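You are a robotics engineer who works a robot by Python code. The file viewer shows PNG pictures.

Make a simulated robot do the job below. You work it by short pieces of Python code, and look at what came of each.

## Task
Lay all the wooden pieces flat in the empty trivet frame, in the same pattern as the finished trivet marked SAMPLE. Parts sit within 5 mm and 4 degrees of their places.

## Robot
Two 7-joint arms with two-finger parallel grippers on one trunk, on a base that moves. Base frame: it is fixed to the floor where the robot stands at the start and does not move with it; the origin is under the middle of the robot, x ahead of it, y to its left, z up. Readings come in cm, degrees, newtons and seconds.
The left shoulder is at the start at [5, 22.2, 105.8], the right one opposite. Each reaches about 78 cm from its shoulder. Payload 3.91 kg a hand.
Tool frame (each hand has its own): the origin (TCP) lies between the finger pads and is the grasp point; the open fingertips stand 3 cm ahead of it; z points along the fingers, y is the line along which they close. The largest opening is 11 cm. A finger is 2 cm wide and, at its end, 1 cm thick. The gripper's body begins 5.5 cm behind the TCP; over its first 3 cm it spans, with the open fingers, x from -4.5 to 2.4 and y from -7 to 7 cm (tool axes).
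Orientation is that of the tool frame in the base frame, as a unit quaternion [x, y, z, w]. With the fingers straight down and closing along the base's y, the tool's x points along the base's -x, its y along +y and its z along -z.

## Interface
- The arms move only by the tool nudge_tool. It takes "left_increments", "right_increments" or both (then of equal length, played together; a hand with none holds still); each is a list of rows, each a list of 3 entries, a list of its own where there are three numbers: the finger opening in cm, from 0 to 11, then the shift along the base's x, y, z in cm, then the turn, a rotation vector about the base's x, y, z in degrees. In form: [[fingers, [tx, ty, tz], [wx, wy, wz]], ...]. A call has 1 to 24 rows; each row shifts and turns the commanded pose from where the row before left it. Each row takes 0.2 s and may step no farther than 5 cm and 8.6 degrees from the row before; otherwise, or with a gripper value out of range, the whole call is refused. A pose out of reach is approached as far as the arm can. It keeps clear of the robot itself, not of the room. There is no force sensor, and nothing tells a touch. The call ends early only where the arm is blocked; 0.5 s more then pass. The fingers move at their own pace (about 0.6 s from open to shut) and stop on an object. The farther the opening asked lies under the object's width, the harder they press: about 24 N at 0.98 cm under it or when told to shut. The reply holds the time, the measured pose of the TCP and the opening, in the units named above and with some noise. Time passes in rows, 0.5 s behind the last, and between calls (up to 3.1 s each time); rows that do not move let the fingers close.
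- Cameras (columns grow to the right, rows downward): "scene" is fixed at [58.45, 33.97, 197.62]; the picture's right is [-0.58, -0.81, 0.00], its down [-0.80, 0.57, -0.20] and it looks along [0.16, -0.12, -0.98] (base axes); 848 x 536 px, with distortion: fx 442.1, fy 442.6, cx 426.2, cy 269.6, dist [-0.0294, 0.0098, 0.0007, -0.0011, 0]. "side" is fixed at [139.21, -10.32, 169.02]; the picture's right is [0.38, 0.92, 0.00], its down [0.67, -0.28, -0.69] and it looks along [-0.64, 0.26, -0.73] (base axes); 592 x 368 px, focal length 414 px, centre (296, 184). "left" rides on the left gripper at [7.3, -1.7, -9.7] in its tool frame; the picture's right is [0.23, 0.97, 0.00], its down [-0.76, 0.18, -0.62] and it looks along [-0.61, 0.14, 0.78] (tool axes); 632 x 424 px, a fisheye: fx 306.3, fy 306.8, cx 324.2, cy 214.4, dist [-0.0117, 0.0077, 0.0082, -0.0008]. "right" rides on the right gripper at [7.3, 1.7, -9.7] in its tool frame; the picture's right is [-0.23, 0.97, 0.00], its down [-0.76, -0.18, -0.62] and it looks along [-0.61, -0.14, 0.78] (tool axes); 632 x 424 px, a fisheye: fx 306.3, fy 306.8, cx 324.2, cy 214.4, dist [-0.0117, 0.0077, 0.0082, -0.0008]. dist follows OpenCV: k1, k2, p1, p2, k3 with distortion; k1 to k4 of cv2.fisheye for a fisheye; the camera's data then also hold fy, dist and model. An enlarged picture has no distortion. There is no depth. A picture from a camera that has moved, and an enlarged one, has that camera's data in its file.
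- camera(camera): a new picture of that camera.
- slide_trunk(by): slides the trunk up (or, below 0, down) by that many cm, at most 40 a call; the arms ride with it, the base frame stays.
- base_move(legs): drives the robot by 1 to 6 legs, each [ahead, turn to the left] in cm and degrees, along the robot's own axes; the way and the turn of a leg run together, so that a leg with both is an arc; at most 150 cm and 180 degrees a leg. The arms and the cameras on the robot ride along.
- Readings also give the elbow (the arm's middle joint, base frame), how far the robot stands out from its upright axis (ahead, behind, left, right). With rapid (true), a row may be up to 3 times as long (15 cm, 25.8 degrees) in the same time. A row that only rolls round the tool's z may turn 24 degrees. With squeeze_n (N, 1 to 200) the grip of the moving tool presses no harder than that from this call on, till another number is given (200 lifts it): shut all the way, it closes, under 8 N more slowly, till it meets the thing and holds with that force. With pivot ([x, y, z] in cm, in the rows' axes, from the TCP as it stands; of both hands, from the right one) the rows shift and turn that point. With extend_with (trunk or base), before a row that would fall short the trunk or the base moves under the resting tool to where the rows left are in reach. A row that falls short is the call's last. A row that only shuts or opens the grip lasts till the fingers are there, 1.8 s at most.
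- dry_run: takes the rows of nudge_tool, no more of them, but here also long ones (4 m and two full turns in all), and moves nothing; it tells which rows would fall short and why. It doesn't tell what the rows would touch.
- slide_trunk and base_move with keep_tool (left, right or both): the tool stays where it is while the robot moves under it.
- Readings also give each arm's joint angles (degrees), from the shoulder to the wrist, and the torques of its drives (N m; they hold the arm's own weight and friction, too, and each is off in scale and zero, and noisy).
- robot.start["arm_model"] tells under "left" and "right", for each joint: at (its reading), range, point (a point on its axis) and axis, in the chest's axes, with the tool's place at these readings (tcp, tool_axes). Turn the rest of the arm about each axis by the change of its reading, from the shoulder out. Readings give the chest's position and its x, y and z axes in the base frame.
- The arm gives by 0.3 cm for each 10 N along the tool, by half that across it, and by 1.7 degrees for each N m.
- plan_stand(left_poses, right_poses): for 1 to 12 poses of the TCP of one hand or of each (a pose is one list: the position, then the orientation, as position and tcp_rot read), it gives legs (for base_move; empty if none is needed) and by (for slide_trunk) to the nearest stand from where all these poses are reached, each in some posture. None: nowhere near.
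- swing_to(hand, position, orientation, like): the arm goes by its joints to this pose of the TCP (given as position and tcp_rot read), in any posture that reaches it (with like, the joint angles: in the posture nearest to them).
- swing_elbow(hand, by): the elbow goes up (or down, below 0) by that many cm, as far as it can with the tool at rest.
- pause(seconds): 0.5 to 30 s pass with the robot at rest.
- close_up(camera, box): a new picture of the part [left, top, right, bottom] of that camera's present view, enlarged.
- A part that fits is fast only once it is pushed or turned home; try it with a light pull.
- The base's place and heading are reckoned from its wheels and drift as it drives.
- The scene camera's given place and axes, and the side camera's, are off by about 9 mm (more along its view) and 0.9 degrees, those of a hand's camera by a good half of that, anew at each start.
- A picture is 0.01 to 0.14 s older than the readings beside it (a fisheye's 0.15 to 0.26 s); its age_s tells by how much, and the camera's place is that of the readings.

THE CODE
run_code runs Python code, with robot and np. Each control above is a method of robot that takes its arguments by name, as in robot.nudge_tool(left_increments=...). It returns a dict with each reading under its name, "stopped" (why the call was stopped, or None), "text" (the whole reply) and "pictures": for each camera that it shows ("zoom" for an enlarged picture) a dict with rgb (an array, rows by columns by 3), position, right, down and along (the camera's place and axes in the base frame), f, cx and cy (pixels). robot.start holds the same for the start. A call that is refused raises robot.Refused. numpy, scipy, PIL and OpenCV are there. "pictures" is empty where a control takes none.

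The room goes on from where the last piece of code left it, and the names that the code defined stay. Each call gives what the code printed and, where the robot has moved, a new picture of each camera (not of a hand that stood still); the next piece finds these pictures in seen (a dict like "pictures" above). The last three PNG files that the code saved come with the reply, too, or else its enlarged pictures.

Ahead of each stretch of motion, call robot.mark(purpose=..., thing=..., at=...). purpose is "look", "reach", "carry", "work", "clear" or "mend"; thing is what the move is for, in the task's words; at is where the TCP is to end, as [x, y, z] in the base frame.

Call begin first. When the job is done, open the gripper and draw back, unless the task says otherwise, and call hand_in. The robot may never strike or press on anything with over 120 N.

Request:
begin()

```text
The code runs in /workdir/runs/start0.
clock: 0.0
left_position: [37.93, 13.84, 108.58]
left_tcp_rot: [0.0, 1.0, 0.0, 0.0]
left_width: 11.0
left_joint angles: [108.9, 35.6, -71.1, 101.0, 112.9, -115.2, 73.3]
left_joint torques: [10.87, -1.11, 4.82, -0.98, 0.08, -0.2, -0.01]
left_elbow: [28.9, 38.03, 114.59]
right_position: [37.2, -15.85, 113.39]
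right_tcp_rot: [-0.001, 1.0, 0.001, 0.0]
right_width: 11.01
right_joint angles: [122.0, 37.6, -79.7, 95.8, -59.0, 115.2, -112.3]
right_joint torques: [10.01, -1.44, 5.19, -1.94, -0.04, 0.02, -0.02]
right_elbow: [25.7, -38.84, 119.14]
trunk travel left (down, up): [-30.0, 18.2]
robot x, y, heading: [0.17, 0.08, -0.0]
stands out: [42.4, 29.3, 44.8, 45.5]
chest position: [-0.01, 0.03, 105.82]
chest axes: [[1.0, 0.0, 0.0], [0.0, 1.0, 0.0], [0.0, 0.0, 1.0]]
at 0 s; pictures: scene, right, left, side
```

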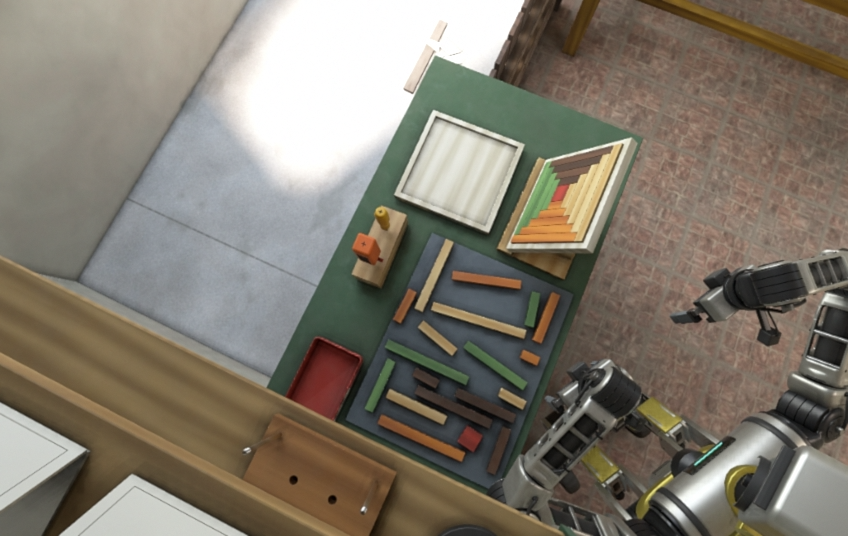

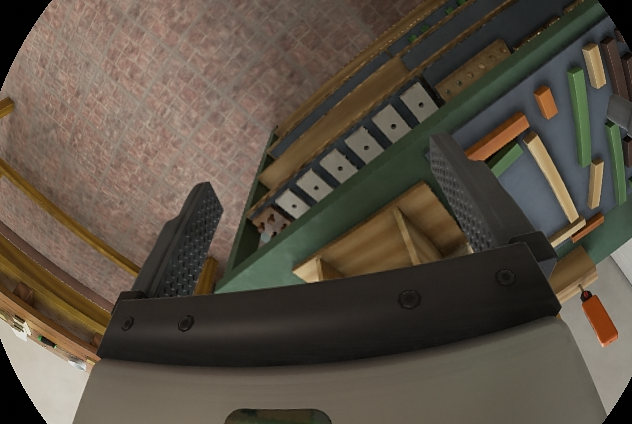

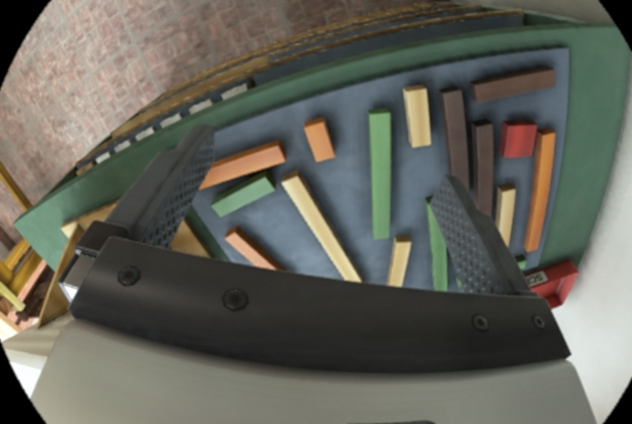

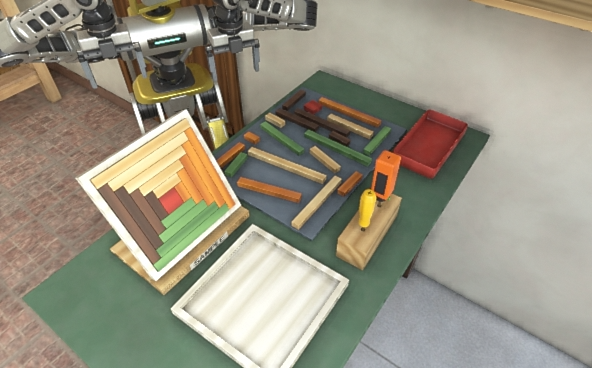

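```python
import numpy as np, cv2
from PIL import Image
print(robot.start.keys())
for k,v in robot.start['pictures'].items():
    print(k,{a:b for a,b in v.items() if a!='rgb'})
print(robot.start['arm_model'])
Z={}
def cu(cam,box,name):
    r=robot.close_up(camera=cam,box=box)
    p=r['pictures']['zoom']; Z[name]=p
    Image.fromarray(p['rgb']).save(name+'.png')
    print(name,p['rgb'].shape,{a:b for a,b in p.items() if a!='rgb'})
    return p
cu('side',[65,100,255,300],'s_sample')
cu('scene',[485,125,650,290],'t_sample')
cu('scene',[335,225,585,495],'t_pieces')
```

```text
dict_keys(['stopped', 'text', 'clock', 'left_position', 'left_tcp_rot', 'left_width', 'left_joint angles', 'left_joint torques', 'left_elbow', 'right_position', 'right_tcp_rot', 'right_width', 'right_joint angles', 'right_joint torques', 'right_elbow', 'trunk travel left (down, up)', 'robot x, y, heading', 'stands out', 'chest position', 'chest axes', 'pictures', 'arm_model'])
scene {'position': array([ 58.45,  33.97, 197.62]), 'right': array([-0.5825, -0.8129,  0.    ]), 'down': array([-0.7964,  0.5707, -0.2001]), 'along': array([ 0.1626, -0.1165, -0.9798]), 'f': 442.1, 'cx': 426.2, 'cy': 269.6, 'fy': 442.6, 'dist': array([-0.0294,  0.0098,  0.0007, -0.0011,  0.    ]), 'model': 'radial', 'age_s': 0.043}
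right {'position': array([ 29.92, -13.93, 123.1 ]), 'right': array([0.2281, 0.9736, 0.0017]), 'down': array([ 0.7612, -0.1794,  0.6233]), 'along': array([ 0.6071, -0.1409, -0.7821]), 'f': 306.3, 'cx': 324.2, 'cy': 214.4, 'fy': 306.8, 'dist': array([-0.0117,  0.0077,  0.0082, -0.0008]), 'model': 'fisheye', 'age_s': 0.232}
left {'position': array([ 30.63,  12.21, 118.37]), 'right': array([-2.278e-01,  9.737e-01,  6.000e-04]), 'down': array([0.7626, 0.178 , 0.6219]), 'along': array([ 0.6055,  0.1421, -0.7831]), 'f': 306.3, 'cx': 324.2, 'cy': 214.4, 'fy': 306.8, 'dist': array([-0.0117,  0.0077,  0.0082, -0.0008]), 'model': 'fisheye', 'age_s': 0.2}
side {'position': array([139.21, -10.32, 169.02]), 'right': array([0.3838, 0.9234, 0.    ]), 'down': array([ 0.6697, -0.2784, -0.6884]), 'along': array([-0.6357,  0.2642, -0.7253]), 'f': 413.7, 'cx': 296.0, 'cy': 184.0, 'age_s': 0.041}
{'left': {'at': [108.92, 35.56, -71.08, 101.02, 112.9, -115.17, 73.27], 'range': [[-66.0, 170.0], [-23.0, 147.0], [-147.0, 147.0], [2.0, 144.0], [-164.0, 164.0], [-115.0, 115.0], [-172.0, 172.0]], 'point': [[5.0, 15.78, 0.0], [5.0, 22.22, 0.0], [11.87, 27.42, 2.36], [28.73, 37.99, 8.82], [32.8, 30.85, 13.45], [37.91, 13.88, 21.78], [37.9, 13.88, 16.28]], 'axis': [[0.0, -1.0, 0.0], [-0.3243, 0.0, 0.946], [-0.7696, -0.5815, -0.2638], [0.4851, -0.2637, -0.8338], [-0.2606, 0.8665, -0.4257], [-0.9577, -0.2877, 0.0006], [0.0004, 0.0006, 1.0]], 'slides': [False, False, False, False, False, False, False], 'tcp': [37.9, 13.87, 2.78], 'tool_axes': [[-1.0, 0.0002, 0.0004], [0.0002, 1.0, -0.0006], [-0.0004, -0.0006, -1.0]]}, 'right': {'at': [122.01, 37.62, -79.66, 95.79, -59.0, 115.16, -112.29], 'range': [[-66.0, 170.0], [-23.0, 147.0], [-147.0, 147.0], [2.0, 144.0], [-164.0, 164.0], [-115.0, 115.0], [-172.0, 172.0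]], 'point': [[5.0, -15.78, 0.0], [5.0, -22.22, 0.0], [11.0, -27.67, 3.75], [25.82, -38.83, 13.43], [30.41, -32.18, 18.29], [37.15, -15.79, 26.63], [37.15, -15.79, 21.13]], 'axis': [[0.0, -1.0, 0.0], [0.53, 0.0, -0.848], [0.6716, -0.6105, 0.4198], [-0.6143, -0.1422, 0.7761], [0.3442, 0.8368, 0.4258], [-0.925, 0.38, 0.0011], [-0.0007, 0.001, -1.0]], 'slides': [False, False, False, False, False, False, False], 'tcp': [37.14, -15.77, 7.63], 'tool_axes': [[-1.0, 0.0006, 0.0007], [0.0006, 1.0, 0.001], [-0.0007, 0.001, -1.0]]}}
s_sample (368, 592, 3) {'position': array([139.21, -10.32, 169.02]), 'right': array([0.3838, 0.9234, 0.    ]), 'down': array([ 0.6697, -0.2784, -0.6884]), 'along': array([-0.6357,  0.2642, -0.7253]), 'f': 761.2, 'cx': 544.6, 'cy': 154.6, 'age_s': 0.041}
t_sample (540, 848, 3) {'position': array([ 58.45,  33.97, 197.62]), 'right': array([-0.5825, -0.8129,  0.    ]), 'down': array([-0.7964,  0.5707, -0.2001]), 'along': array([ 0.1626, -0.1165, -0.9798]), 'f': 1431.5, 'cx': -38.1, 'cy': 473.3, 'age_s': 0.043}
t_pieces (540, 848, 3) {'position': array([ 58.45,  33.97, 197.62]), 'right': array([-0.5825, -0.8129,  0.    ]), 'down': array([-0.7964,  0.5707, -0.2001]), 'along': array([ 0.1626, -0.1165, -0.9798]), 'f': 876.6, 'cx': 355.6, 'cy': 88.8, 'age_s': 0.043}
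at 0 s; pictures: s_sample.png, t_sample.png, t_pieces.png
```

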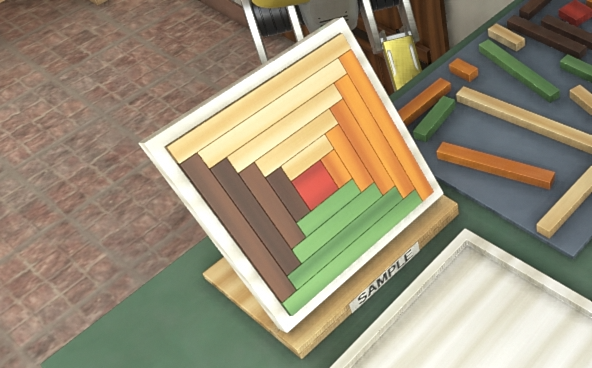

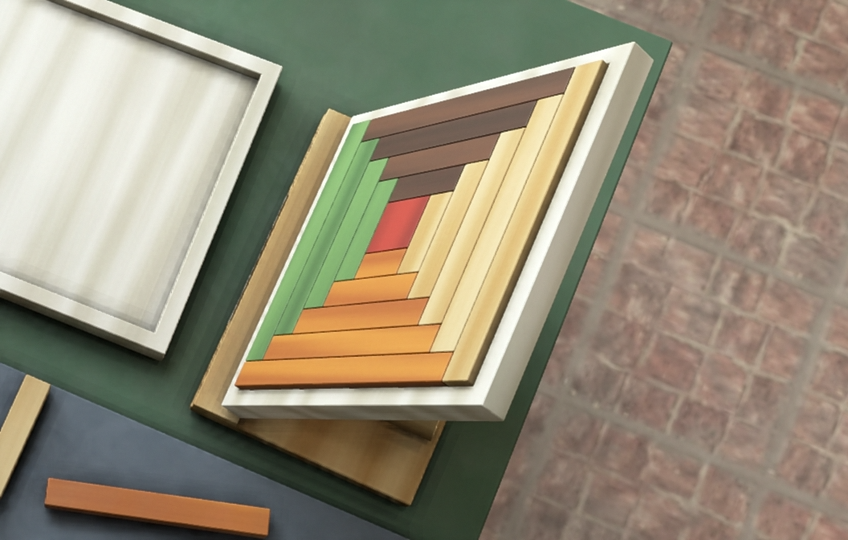

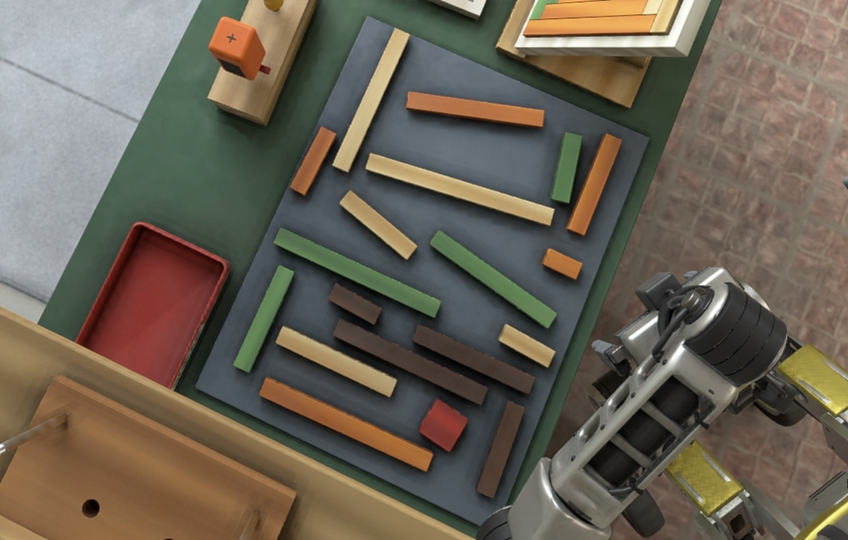

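```python
cu('scene',[380,100,540,245],'t_frame')
cu('side',[160,215,360,368],'s_frame')
cu('side',[205,80,415,245],'s_pieces')
```

```text
t_frame (540, 848, 3) {'position': array([ 58.45,  33.97, 197.62]), 'right': array([-0.5825, -0.8129,  0.    ]), 'down': array([-0.7964,  0.5707, -0.2001]), 'along': array([ 0.1626, -0.1165, -0.9798]), 'f': 1632.9, 'cx': 297.7, 'cy': 630.4, 'age_s': 0.043}
s_frame (368, 592, 3) {'position': array([139.21, -10.32, 169.02]), 'right': array([0.3838, 0.9234, 0.    ]), 'down': array([ 0.6697, -0.2784, -0.6884]), 'along': array([-0.6357,  0.2642, -0.7253]), 'f': 995.1, 'cx': 382.6, 'cy': -74.6, 'age_s': 0.041}
s_pieces (368, 592, 3) {'position': array([139.21, -10.32, 169.02]), 'right': array([0.3838, 0.9234, 0.    ]), 'down': array([ 0.6697, -0.2784, -0.6884]), 'along': array([-0.6357,  0.2642, -0.7253]), 'f': 922.7, 'cx': 264.8, 'cy': 232.0, 'age_s': 0.041}
at 0 s; pictures: t_frame.png, s_frame.png, s_pieces.png
```

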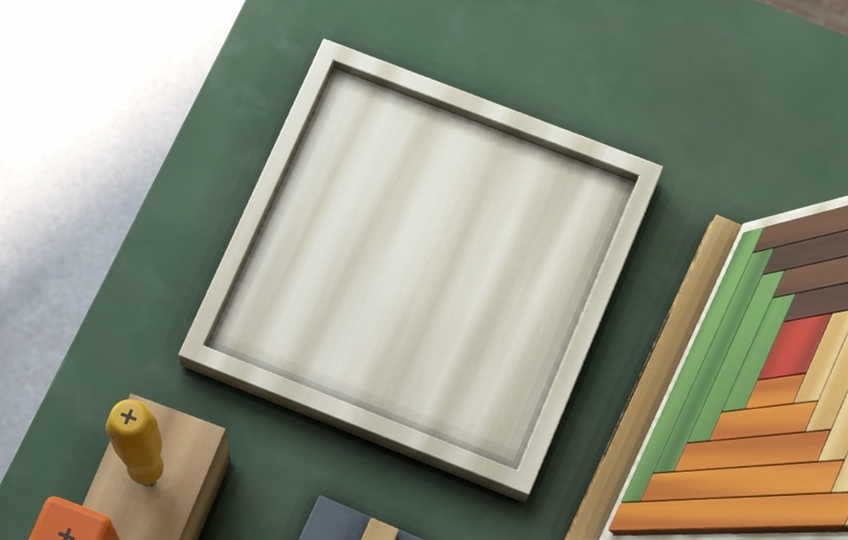

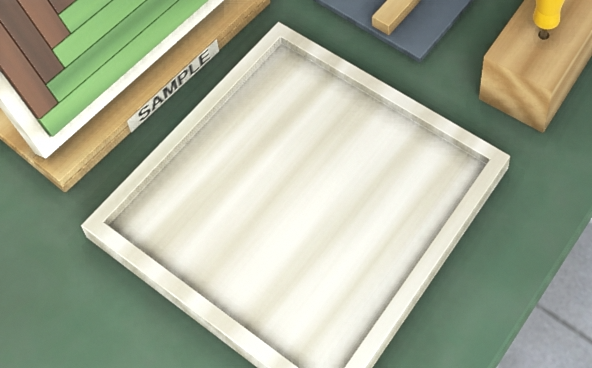

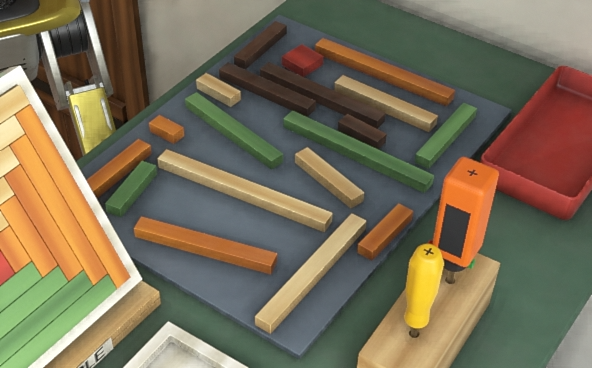

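```python
from scipy.spatial.transform import Rotation as Rot
from scipy.optimize import least_squares
np.set_printoptions(precision=2,suppress=True,linewidth=150)
def Rm(p): return np.array([p['right'],p['down'],p['along']],float)
def Kmat(p): return np.array([[p['f'],0,p['cx']],[0,p.get('fy',p['f']),p['cy']],[0,0,1.]])
def norm_pts(p,uv):
    uv=np.array(uv,float).reshape(-1,1,2)
    m=p.get('model')
    if m=='fisheye': n=cv2.fisheye.undistortPoints(uv,Kmat(p),np.array(p['dist'],float))
    elif m=='radial': n=cv2.undistortPoints(uv,Kmat(p),np.array(p['dist'],float))
    else: n=(uv-[p['cx'],p['cy']])/p['f']
    return n.reshape(-1,2)
def rays(p,uv):
    n=norm_pts(p,uv); d=np.c_[n,np.ones(len(n))]@Rm(p)
    return d/np.linalg.norm(d,axis=1)[:,None]
def proj(p,X):
    X=np.array(X,float).reshape(-1,3); c=(X-p['position'])@Rm(p).T
    m=p.get('model')
    if m=='fisheye':
        r=np.hypot(c[:,0],c[:,1]); th=np.arctan2(r,c[:,2]); k=p['dist']
        td=th*(1+k[0]*th**2+k[1]*th**4+k[2]*th**6+k[3]*th**8)
        n=c[:,:2]*(td/np.maximum(r,1e-9))[:,None]
        return n*[p['f'],p['fy']]+[p['cx'],p['cy']]
    if m=='radial':
        return cv2.projectPoints(c,np.zeros(3),np.zeros(3),Kmat(p),np.array(p['dist'],float))[0].reshape(-1,2)
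    return c[:,:2]/c[:,2:]*p['f']+[p['cx'],p['cy']]
def onz(p,uv,z):
    d=rays(p,uv); o=np.array(p['position']); return o+d*((z-o[2])/d[:,2])[:,None]
def tri(obs):
    A=np.zeros((3,3));b=np.zeros(3)
    for p,uv in obs:
        d=rays(p,[uv])[0]; M=np.eye(3)-np.outer(d,d); A+=M; b+=M@p['position']
    X=np.linalg.solve(A,b)
    e=[np.linalg.norm(np.cross(rays(p,[uv])[0],X-p['position'])) for p,uv in obs]
    return X,np.array(e)
S=robot.start['pictures']
for a,b in [((662,167),(81,228)),((527,494),(279,22)),((179,354),(510,156)),((638,176),(104,222)),((517,469),(281,37)),((204,345),(490,159))]:
    print('frame',*tri([(Z['t_frame'],a),(Z['s_frame'],b)]))
for a,b in [((368,16),(299,355)),((196,388),(511,110))]:
    print('mat',*tri([(Z['t_pieces'],a),(Z['s_pieces'],b)]))
for a,b in [((635,42),(139,143)),((485,405),(343,18)),((222,405),(443,195)),((352,117),(286,332))]:
    print('sample',*tri([(Z['t_sample'],a),(Z['s_sample'],b)]))
```

```text
frame [ 90.   -20.26  86.31] [1.19 1.19]
frame [75.76  3.22 87.57] [1.14 1.14]
frame [98.79 17.46 87.77] [1.63 1.63]
frame [ 90.39 -18.23  86.62] [1.2 1.2]
frame [77.64  2.75 87.57] [1.2 1.2]
frame [98.31 15.63 87.71] [1.64 1.64]
mat [84.61 14.93 86.32] [1.4 1.4]
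mat [58.8  58.83 87.48] [1.26 1.26]
sample [ 70.54 -28.55 111.49] [0.25 0.25]
sample [ 57.58  -4.24 112.13] [0.61 0.61]
sample [69.56  2.15 88.33] [1.07 1.07]
sample [ 82.61 -21.72  87.73] [0.99 0.99]
at 0 s; pictures: none, as the robot has not moved
```

```python
def ortho(p,z,x0,x1,y0,y1,s=5,grid=10):
    # image: up = +x, left = +y
    xs=np.arange(x1,x0,-1/s); ys=np.arange(y1,y0,-1/s)
    X,Y=np.meshgrid(xs,ys,indexing='ij')
    P=np.c_[X.ravel(),Y.ravel(),np.full(X.size,z)]
    uv=proj(p,P).astype(np.float32).reshape(X.shape+(2,))
    im=cv2.remap(p['rgb'],uv[...,0],uv[...,1],cv2.INTER_CUBIC)
    if grid:
        for x in np.arange(np.ceil(x0/grid)*grid,x1,grid):
            r=int((x1-x)*s); im[r,::3]=(0,255,255); cv2.putText(im,str(int(x)),(0,r-2),0,0.4,(255,255,0),1)
        for y in np.arange(np.ceil(y0/grid)*grid,y1,grid):
            c=int((y1-y)*s); im[::3,c]=(0,255,255); cv2.putText(im,str(int(y)),(c+2,12),0,0.4,(255,255,0),1)
    return im
Image.fromarray(ortho(S['scene'],85,-30,170,-90,110,4.5)).save('o1.png')
Image.fromarray(ortho(S['scene'],0,-80,250,-170,150,2.8,20)).save('o2.png')
Image.fromarray(ortho(S['side'],0,-120,200,-170,150,2.8,20)).save('o3.png')
```

```text
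Traceback (most recent call last):
  File "code4", line 15, in <module>
    Image.fromarray(ortho(S['scene'],85,-30,170,-90,110,4.5)).save('o1.png')
                    ~~~~~^^^^^^^^^^^^^^^^^^^^^^^^^^^^^^^^^^^
  File "code4", line 11, in ortho
    r=int((x1-x)*s); im[r,::3]=(0,255,255); cv2.putText(im,str(int(x)),(0,r-2),0,0.4,(255,255,0),1)
                     ~~^^^^^^^
IndexError: index 900 is out of bounds for axis 0 with size 900
at 0 s; pictures: none, as the robot has not moved
```

```python
def ortho(p,z,x0,x1,y0,y1,s=5,grid=10):
    xs=np.arange(x1,x0,-1/s); ys=np.arange(y1,y0,-1/s)
    X,Y=np.meshgrid(xs,ys,indexing='ij')
    P=np.c_[X.ravel(),Y.ravel(),np.full(X.size,z)]
    uv=proj(p,P).astype(np.float32).reshape(X.shape+(2,))
    im=cv2.remap(p['rgb'],uv[...,0],uv[...,1],cv2.INTER_CUBIC)
    if grid:
        for x in np.arange(np.ceil(x0/grid)*grid,x1,grid):
            r=min(int((x1-x)*s),im.shape[0]-1); im[r,::3]=(0,255,255); cv2.putText(im,str(int(x)),(0,r-2),0,0.4,(255,255,0),1)
        for y in np.arange(np.ceil(y0/grid)*grid,y1,grid):
            c=min(int((y1-y)*s),im.shape[1]-1); im[::3,c]=(0,255,255); cv2.putText(im,str(int(y)),(c+2,12),0,0.4,(255,255,0),1)
    return im
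Image.fromarray(ortho(S['scene'],85,-30,170,-90,110,4.5)).save('o1.png')
Image.fromarray(ortho(S['scene'],0,-80,250,-170,150,2.8,20)).save('o2.png')
Image.fromarray(ortho(S['side'],0,-120,200,-170,150,2.8,20)).save('o3.png')
```

```text
at 0 s; pictures: o1.png, o2.png, o3.png
```

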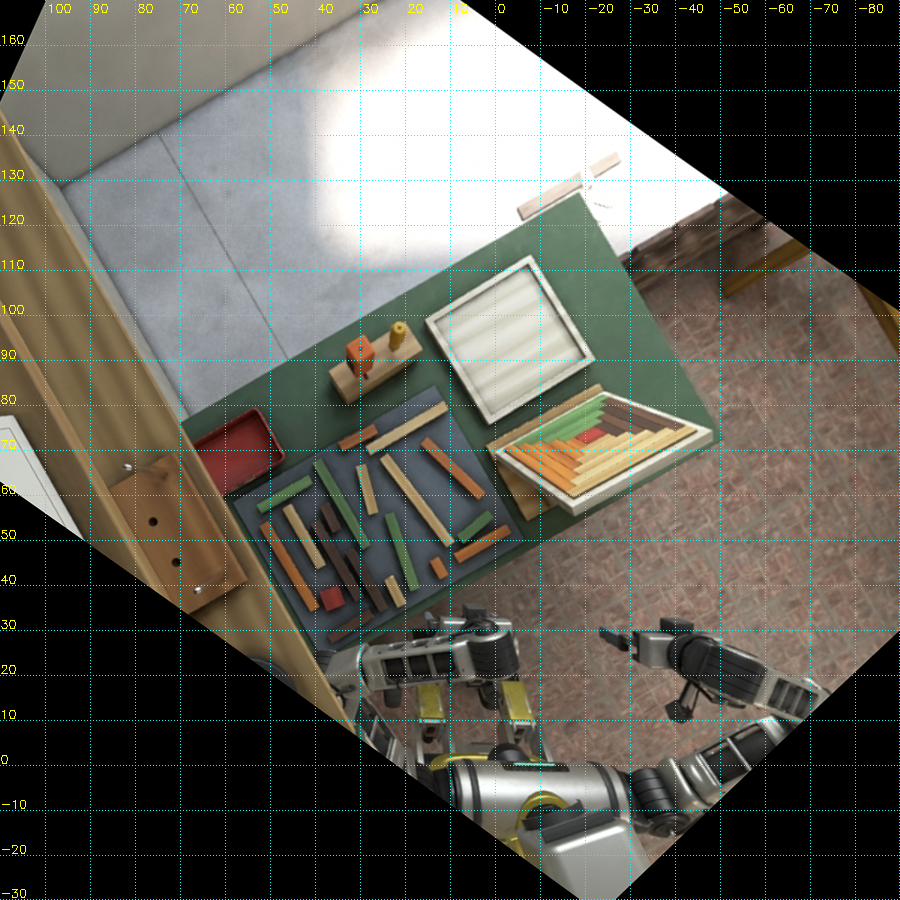

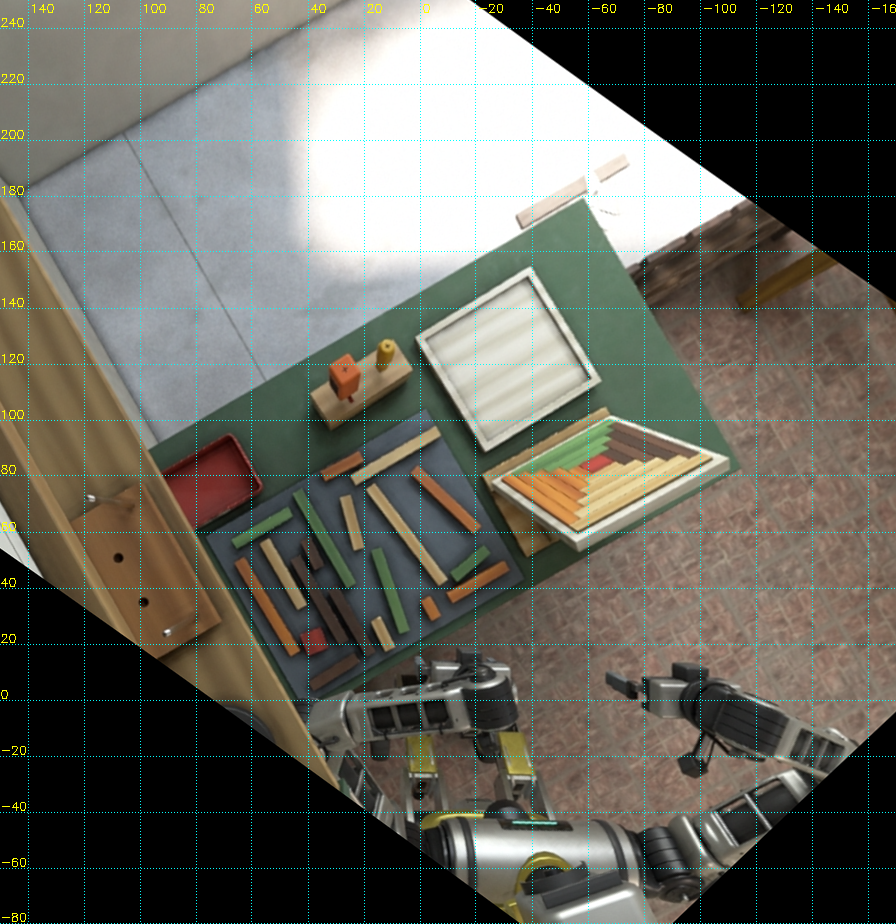

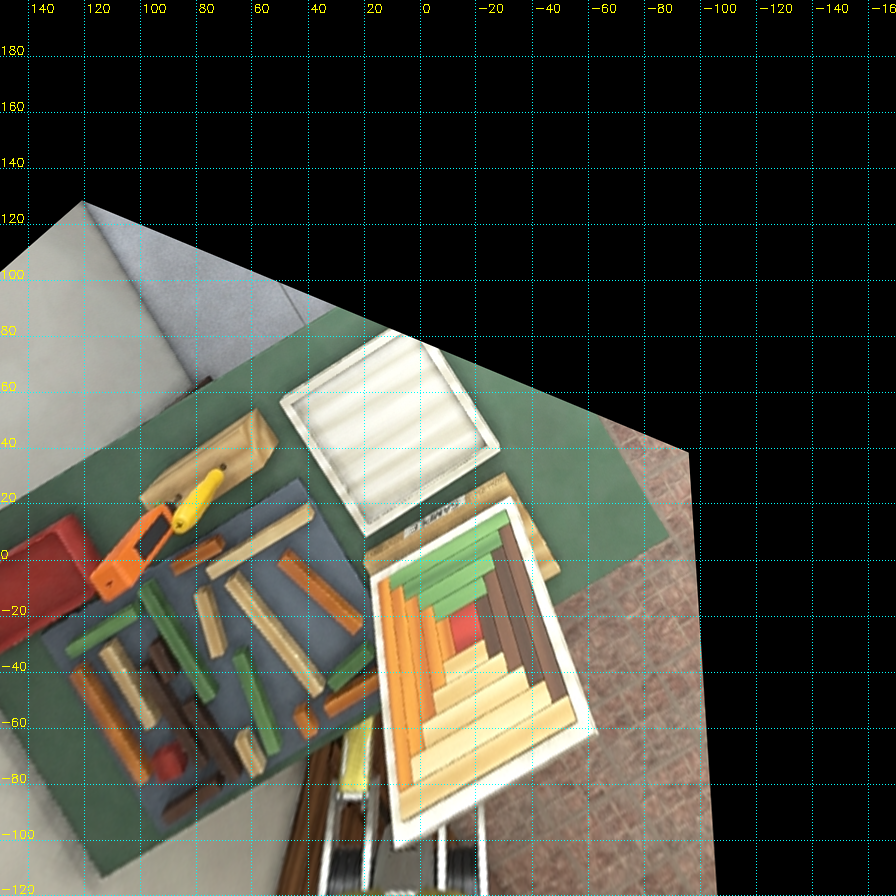

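```python
cu('scene',[380,0,660,170],'t_far')
cu('scene',[560,0,848,260],'t_right')
cu('side',[330,180,592,368],'s_far')
```

```text
t_far (540, 848, 3) {'position': array([ 58.45,  33.97, 197.62]), 'right': array([-0.58, -0.81,  0.  ]), 'down': array([-0.8 ,  0.57, -0.2 ]), 'along': array([ 0.16, -0.12, -0.98]), 'f': 1316.6, 'cx': 138.3, 'cy': 826.6, 'age_s': 0.043}
t_right (540, 848, 3) {'position': array([ 58.45,  33.97, 197.62]), 'right': array([-0.58, -0.81,  0.  ]), 'down': array([-0.8 ,  0.57, -0.2 ]), 'along': array([ 0.16, -0.12, -0.98]), 'f': 893.5, 'cx': -36.4, 'cy': 559.0, 'age_s': 0.043}
s_far (368, 592, 3) {'position': array([139.21, -10.32, 169.02]), 'right': array([0.38, 0.92, 0.  ]), 'down': array([ 0.67, -0.28, -0.69]), 'along': array([-0.64,  0.26, -0.73]), 'f': 809.8, 'cx': 12.6, 'cy': 7.8, 'age_s': 0.041}
at 0 s; pictures: t_far.png, t_right.png, s_far.png
```

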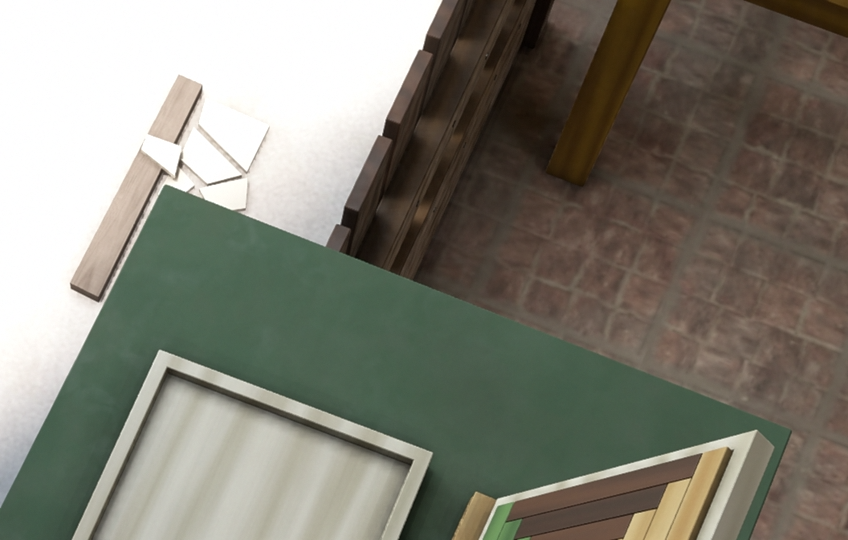

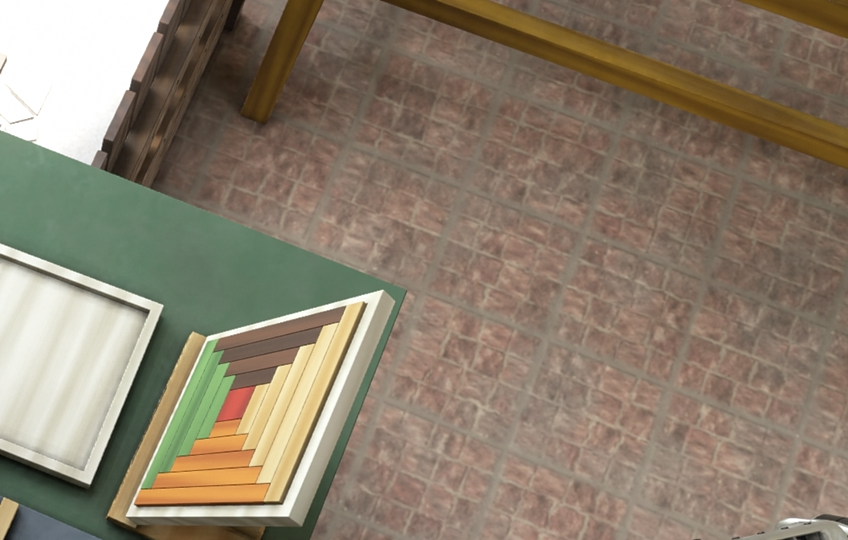

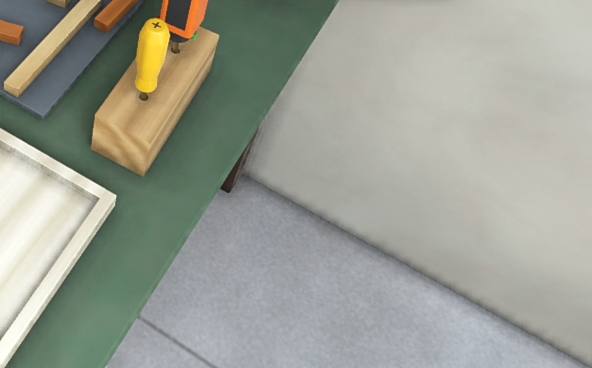

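```python
cu('right',[0,0,330,330],'r_a')
cu('right',[200,0,632,330],'r_b')
cu('side',[0,0,300,190],'s_robot')
```

```text
r_a (632, 632, 3) {'position': array([ 29.92, -13.93, 123.1 ]), 'right': array([0.23, 0.97, 0.  ]), 'down': array([ 0.76, -0.18,  0.62]), 'along': array([ 0.61, -0.14, -0.78]), 'f': 224.0, 'cx': 480.1, 'cy': 480.1, 'age_s': 0.232}
r_b (632, 632, 3) {'position': array([ 29.92, -13.93, 123.1 ]), 'right': array([0.23, 0.97, 0.  ]), 'down': array([ 0.76, -0.18,  0.62]), 'along': array([ 0.61, -0.14, -0.78]), 'f': 227.5, 'cx': 144.1, 'cy': 487.5, 'age_s': 0.232}
s_robot (368, 592, 3) {'position': array([139.21, -10.32, 169.02]), 'right': array([0.38, 0.92, 0.  ]), 'down': array([ 0.67, -0.28, -0.69]), 'along': array([-0.64,  0.26, -0.73]), 'f': 801.3, 'cx': 573.3, 'cy': 356.4, 'age_s': 0.041}
at 0 s; pictures: r_a.png, r_b.png, s_robot.png
```

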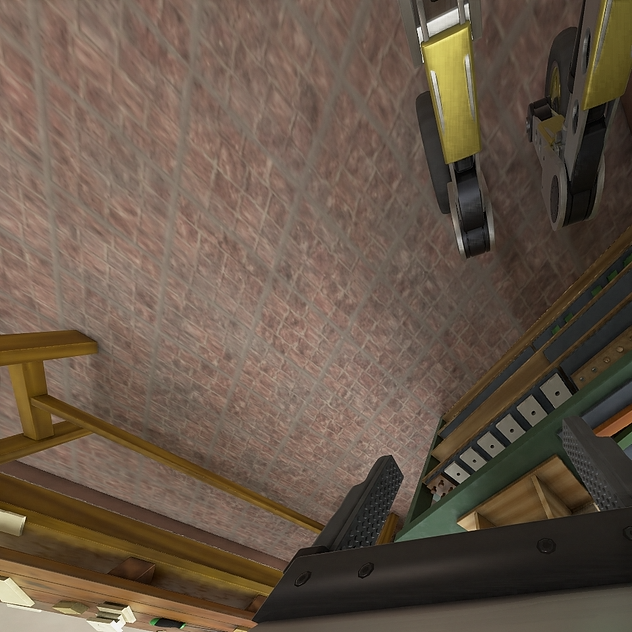

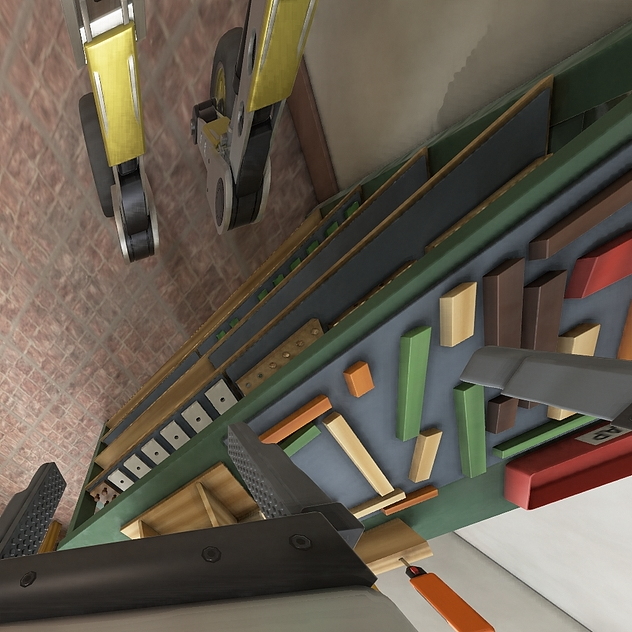

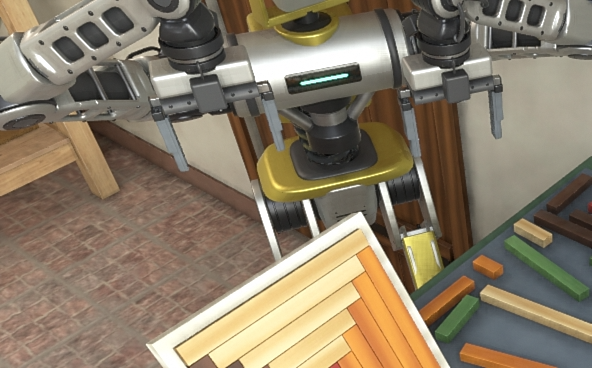

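```python
cu('left',[190,70,450,300],'l_a')
cu('left',[380,30,600,280],'l_b')
cu('scene',[520,330,760,536],'t_robot')
```

```text
l_a (632, 632, 3) {'position': array([ 30.63,  12.21, 118.37]), 'right': array([-0.23,  0.97,  0.  ]), 'down': array([0.76, 0.18, 0.62]), 'along': array([ 0.61,  0.14, -0.78]), 'f': 639.5, 'cx': 327.5, 'cy': 393.4, 'age_s': 0.2}
l_b (632, 632, 3) {'position': array([ 30.63,  12.21, 118.37]), 'right': array([-0.23,  0.97,  0.  ]), 'down': array([0.76, 0.18, 0.62]), 'along': array([ 0.61,  0.14, -0.78]), 'f': 469.0, 'cx': -87.8, 'cy': 484.1, 'age_s': 0.2}
t_robot (540, 848, 3) {'position': array([ 58.45,  33.97, 197.62]), 'right': array([-0.58, -0.81,  0.  ]), 'down': array([-0.8 ,  0.57, -0.2 ]), 'along': array([ 0.16, -0.12, -0.98]), 'f': 1131.5, 'cx': -133.2, 'cy': -154.8, 'age_s': 0.043}
at 0 s; pictures: l_a.png, l_b.png, t_robot.png
```

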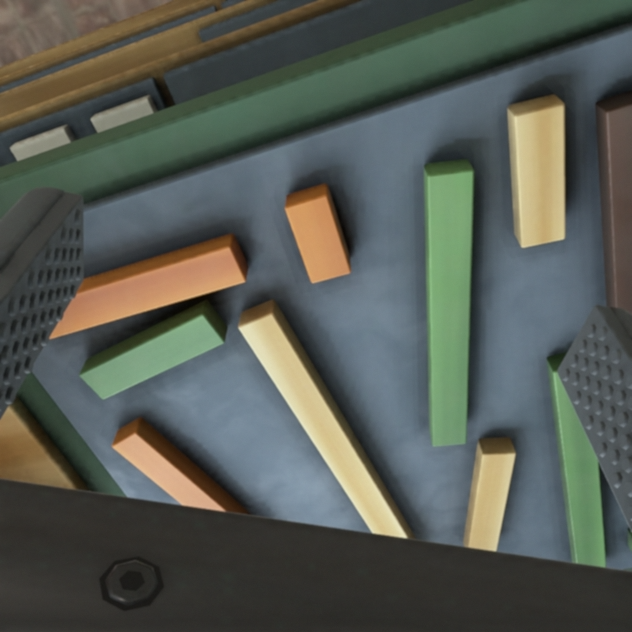

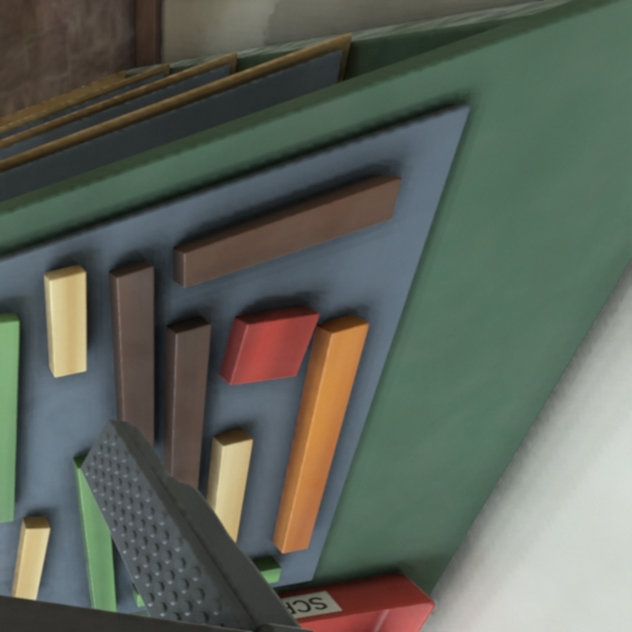

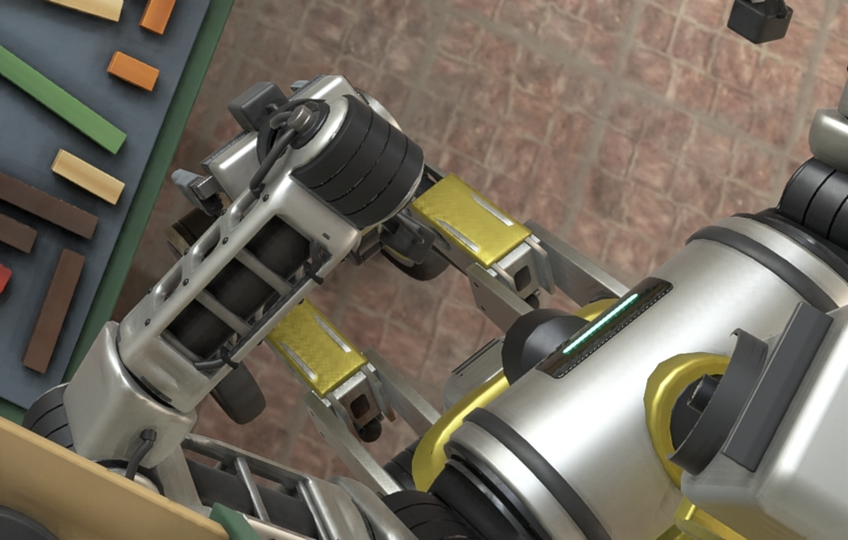

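```python
for a,b in [((465,443),(430,243)),((432,446),(439,230)),((565,240),(499,338)),((521,247),(507,324)),((313,283),(552,248)),((350,273),(544,262)),((104,398),(566,132))]:
    print('pc',*tri([(Z['l_a'],a),(Z['t_pieces'],b)]))
for a,b in [((276,553),(268,378)),((309,549),(260,395)),((231,384),(438,399)),((296,375),(420,428))]:
    print('pc',*tri([(Z['l_b'],a),(Z['t_pieces'],b)]))
print('matcorner',*tri([(Z['l_b'],(311,580)),(Z['t_pieces'],(196,388))]))
# knees
print('yellow R',*tri([(Z['r_b'],(110,163)),(Z['t_robot'],(412,205))]))
print('yellow R',*tri([(Z['r_b'],(143,155)),(Z['t_robot'],(412,205))]))
print('yellow R',*tri([(Z['r_b'],(110,163)),(Z['t_robot'],(445,176))]))
print('yellow R top',*tri([(Z['r_b'],(84,42)),(Z['t_robot'],(530,232))]))
print('yellow R top',*tri([(Z['r_b'],(132,27)),(Z['t_robot'],(487,266))]))
print('knee',onz(Z['r_b'],[(140,260),(240,230)],45),onz(Z['r_b'],[(140,260),(240,230)],35))
print('knee',onz(Z['t_robot'],[(172,225)],45),onz(Z['t_robot'],[(172,225)],35))
print('knee L',*tri([(Z['r_b'],(240,228)),(Z['t_robot'],(176,225))]))
print('wheel',onz(Z['r_b'],[(100,215),(85,95),(232,30)],10))
```

```text
pc [55.09 25.68 89.82] [0.9 0.9]
pc [55.76 23.84 89.79] [0.85 0.85]
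pc [41.37 25.49 90.38] [0.82 0.82]
pc [42.16 23.72 90.21] [0.75 0.75]
pc [46.2  14.22 90.24] [0.91 0.91]
pc [45.38 15.94 90.04] [0.89 0.89]
pc [56.62  3.92 89.35] [0.93 0.93]
pc [53.59 50.15 89.63] [0.65 0.65]
pc [52.4  52.02 89.95] [0.84 0.84]
pc [40.04 35.25 90.3 ] [0.72 0.72]
pc [38.6  38.84 90.37] [0.8 0.8]
matcorner [57.44 58.08 88.11] [0.82 0.82]
yellow R [  3.54 -15.31  40.44] [0.98 0.98]
yellow R [10.01 -9.41 59.21] [0.77 0.77]
yellow R [  9.52 -15.07  58.17] [0.46 0.46]
yellow R top [  3.05 -15.3   67.42] [0.58 0.58]
yellow R top [ 3.08 -9.27 66.86] [0.74 0.74]
knee [[ 21.13 -12.77  45.  ]
 [ 21.6   10.89  45.  ]] [[ 20.   -12.62  35.  ]
 [ 20.54  14.07  35.  ]]
knee [[20.28 12.95 45.  ]] [[17.78 11.57 35.  ]]
knee L [20.2  11.96 42.54] [0.85 0.85]
wheel [[  4.11 -22.42  10.  ]
 [-16.68 -19.06  10.  ]
 [-16.52  19.2   10.  ]]
at 0 s; pictures: none, as the robot has not moved
```

```python
cu('side',[400,0,592,120],'s_shelf')
cu('scene',[0,240,520,536],'t_shelf')
p=cu('scene',[495,130,645,262],'t_sample2')
src=np.float32([[0,0]]*4)
```

```text
s_shelf (368, 592, 3) {'position': array([139.21, -10.32, 169.02]), 'right': array([0.38, 0.92, 0.  ]), 'down': array([ 0.67, -0.28, -0.69]), 'along': array([-0.64,  0.26, -0.73]), 'f': 1268.7, 'cx': -315.7, 'cy': 564.3, 'age_s': 0.041}
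t_shelf (540, 848, 3) {'position': array([ 58.45,  33.97, 197.62]), 'right': array([-0.58, -0.81,  0.  ]), 'down': array([-0.8 ,  0.57, -0.2 ]), 'along': array([ 0.16, -0.12, -0.98]), 'f': 709.1, 'cx': 695.6, 'cy': 93.0, 'age_s': 0.043}
t_sample2 (540, 848, 3) {'position': array([ 58.45,  33.97, 197.62]), 'right': array([-0.58, -0.81,  0.  ]), 'down': array([-0.8 ,  0.57, -0.2 ]), 'along': array([ 0.16, -0.12, -0.98]), 'f': 1788.0, 'cx': -163.0, 'cy': 570.4, 'age_s': 0.043}
at 0 s; pictures: s_shelf.png, t_shelf.png, t_sample2.png
```

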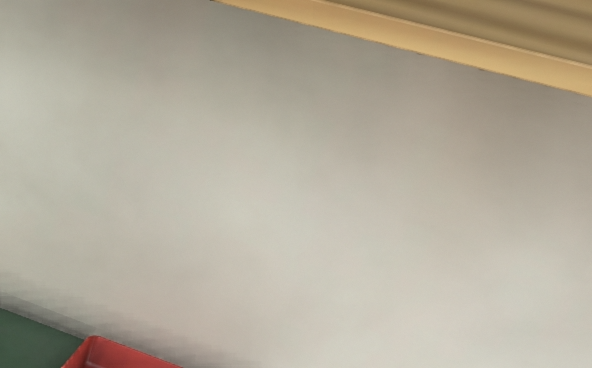

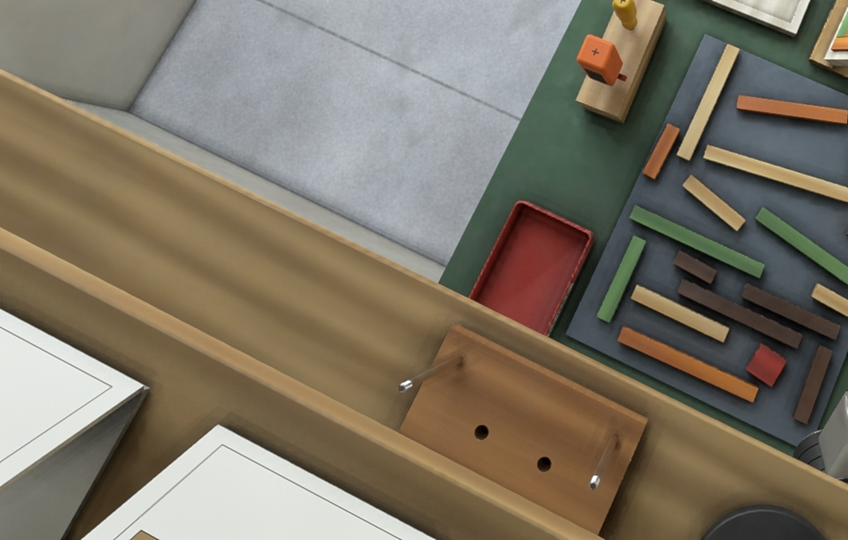

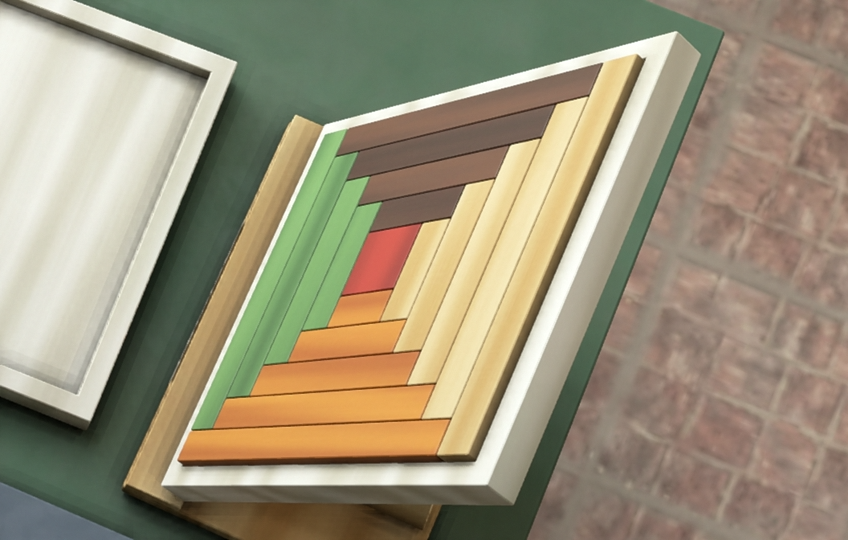

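```python
def plane_of(p,a,b):
    d=rays(p,[a,b]); n=np.cross(d[0],d[1]); n/=np.linalg.norm(n); return n,n@p['position']
n1,d1=plane_of(Z['t_shelf'],(0,70),(848,485))
for uv in [(330,0),(592,68),(215,0),(592,96)]:
    r=rays(Z['s_shelf'],[uv])[0]; o=Z['s_shelf']['position']; t=(d1-n1@o)/(n1@r); print('shelf',o+t*r)
# sample rectification
src=np.float32([(640,55),(468,457),(180,463),(326,134)])
dst=np.float32([(50,50),(710,50),(710,710),(50,710)])
H=cv2.getPerspectiveTransform(src,dst)
im=cv2.warpPerspective(Z['t_sample2']['rgb'],H,(760,760))
for k in range(12):
    im[50+60*k,::8]=(0,0,255); im[::8,50+60*k]=(0,0,255)
Image.fromarray(im).save('samp.png')
print('table corners',onz(S['scene'],[(642,138),(436,56)],87.3), onz(Z['t_pieces'],[(722,0),(600,300)],87.3))
```

```text
shelf [ 78.53  60.2  134.57]
shelf [ 92.04  67.95 134.49]
shelf [ 72.05  56.95 132.61]
shelf [ 92.49  68.6  132.83]
table corners [[ 72.19 -48.72  87.3 ]
 [125.54 -17.58  87.3 ]] [[ 58.43 -25.14  87.3 ]
 [ 37.88  11.9   87.3 ]]
at 0 s; pictures: samp.png
```

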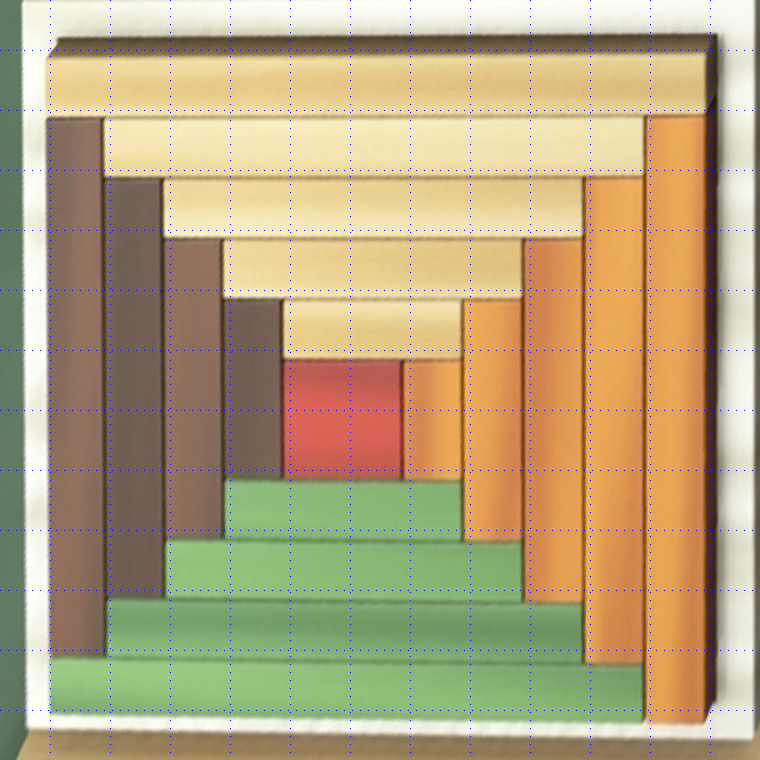

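```python
ends={'C11':((370,162),(553,215)),'C9':((402,33),(341,168)),'C7':((280,335),(394,388)),'C5':((346,197),(412,253)),'C3':((503,331),(551,359)),
'O10':((264,386),(430,462)),'O8':((407,100),(543,118)),'O6':((614,138),(576,232)),'O4':((329,131),(298,190)),'O2':((548,255),(578,271)),
'G10':((278,237),(438,309)),'G8':((434,237),(552,320)),'G6':((287,269),(242,369)),'G4':((574,134),(561,201)),
'B9':((337,328),(484,395)),'B7':((417,333),(532,384)),'B5':((516,404),(486,495)),'B3':((333,290),(378,316)),'R':((429,414),(458,433))}
ZT=89.8
P={}
for k,(a,b) in ends.items():
    A,B=onz(Z['t_pieces'],[a,b],ZT); d=B-A
    P[k]=np.array([*(A+B)[:2]/2,np.arctan2(d[1],d[0])])
    n=2 if k=='R' else int(k[1:])
    print(k,P[k][:2],round(np.degrees(P[k][2]),1),round(np.linalg.norm(d),2),round(np.linalg.norm(d)/n,3))
F=onz(Z['t_frame'],[(638,176),(517,469),(204,345),(336,62)],89.0); print(F,[np.linalg.norm(F[i]-F[i-1]) for i in range(4)])
F=onz(Z['t_frame'],[(662,167),(527,494),(179,354),(324,39)],89.0); print(F,[np.linalg.norm(F[i]-F[i-1]) for i in range(4)])
import io,contextlib
def cuq(cam,box):
    return robot.close_up(camera=cam,box=[int(b) for b in box])['pictures']['zoom']
T0={}
T0['scene']=[cuq('scene',[x,y,x+170,y+108]) for x,y in [(385,230),(385,290),(425,280),(350,330),(400,340),(360,385),(400,390)]]+[cuq('scene',[380,105,560,240])]
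T0['side']=[cuq('side',[x,y,x+130,y+81]) for x,y in [(255,80),(290,100),(210,115),(270,130),(225,155),(275,160)]]+[cuq('side',[165,220,355,368])]
T0['left']=[Z['l_a'],Z['l_b']]
T0['right']=[cuq('right',[450,20,632,250])]
Image.fromarray(T0['right'][0]['rgb']).save('a.png');Image.fromarray(T0['scene'][3]['rgb']).save('b.png');Image.fromarray(T0['side'][0]['rgb']).save('c.png')
```

```text
C11 [58.68 17.9 ] -141.8 23.22 2.111
C9 [74.04 20.27] 120.3 18.85 2.095
C7 [50.96 42.09] -149.6 14.76 2.108
C5 [60.97 28.7 ] -165.8 10.46 2.091
C3 [39.35 22.69] -155.5 6.41 2.138
O10 [44.62 45.21] -149.0 21.08 2.108
O8 [65.57 10.54] -133.3 17.08 2.136
O6 [49.46  4.22] 119.7 12.68 2.114
O4 [72.04 30.61] 117.2 8.22 2.056
O2 [44.34 13.31] -153.8 4.01 2.003
G10 [57.85 34.14] -149.4 21.04 2.104
G8 [47.88 21.31] -160.7 16.97 2.121
G6 [59.95 46.22] 120.4 12.63 2.105
G4 [53.1   5.66] 130.8 8.52 2.129
B9 [45.92 35.05] -149.4 18.85 2.095
B7 [41.77 28.69] -148.9 14.62 2.089
B5 [31.91 32.25] 123.4 10.63 2.125
B3 [55.11 36.39] -154.9 6.17 2.057
R [38.05 36.  ] -157.8 3.94 1.969
[[ 89.34 -18.3   89.  ]
 [ 76.9    2.05  89.  ]
 [ 96.99  14.47  89.  ]
 [109.31  -5.92  89.  ]] [np.float64(23.496021900568476), np.float64(23.85689882121674), np.float64(23.614381915407712), np.float64(23.823119350669806)]
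[[ 88.89 -20.14  89.  ]
 [ 75.07   2.58  89.  ]
 [ 97.46  16.29  89.  ]
 [111.32  -6.29  89.  ]] [np.float64(26.36643363635943), np.float64(26.594958103983473), np.float64(26.257639808092538), np.float64(26.48867341190728)]
at 0 s; pictures: a.png, b.png, c.png
```

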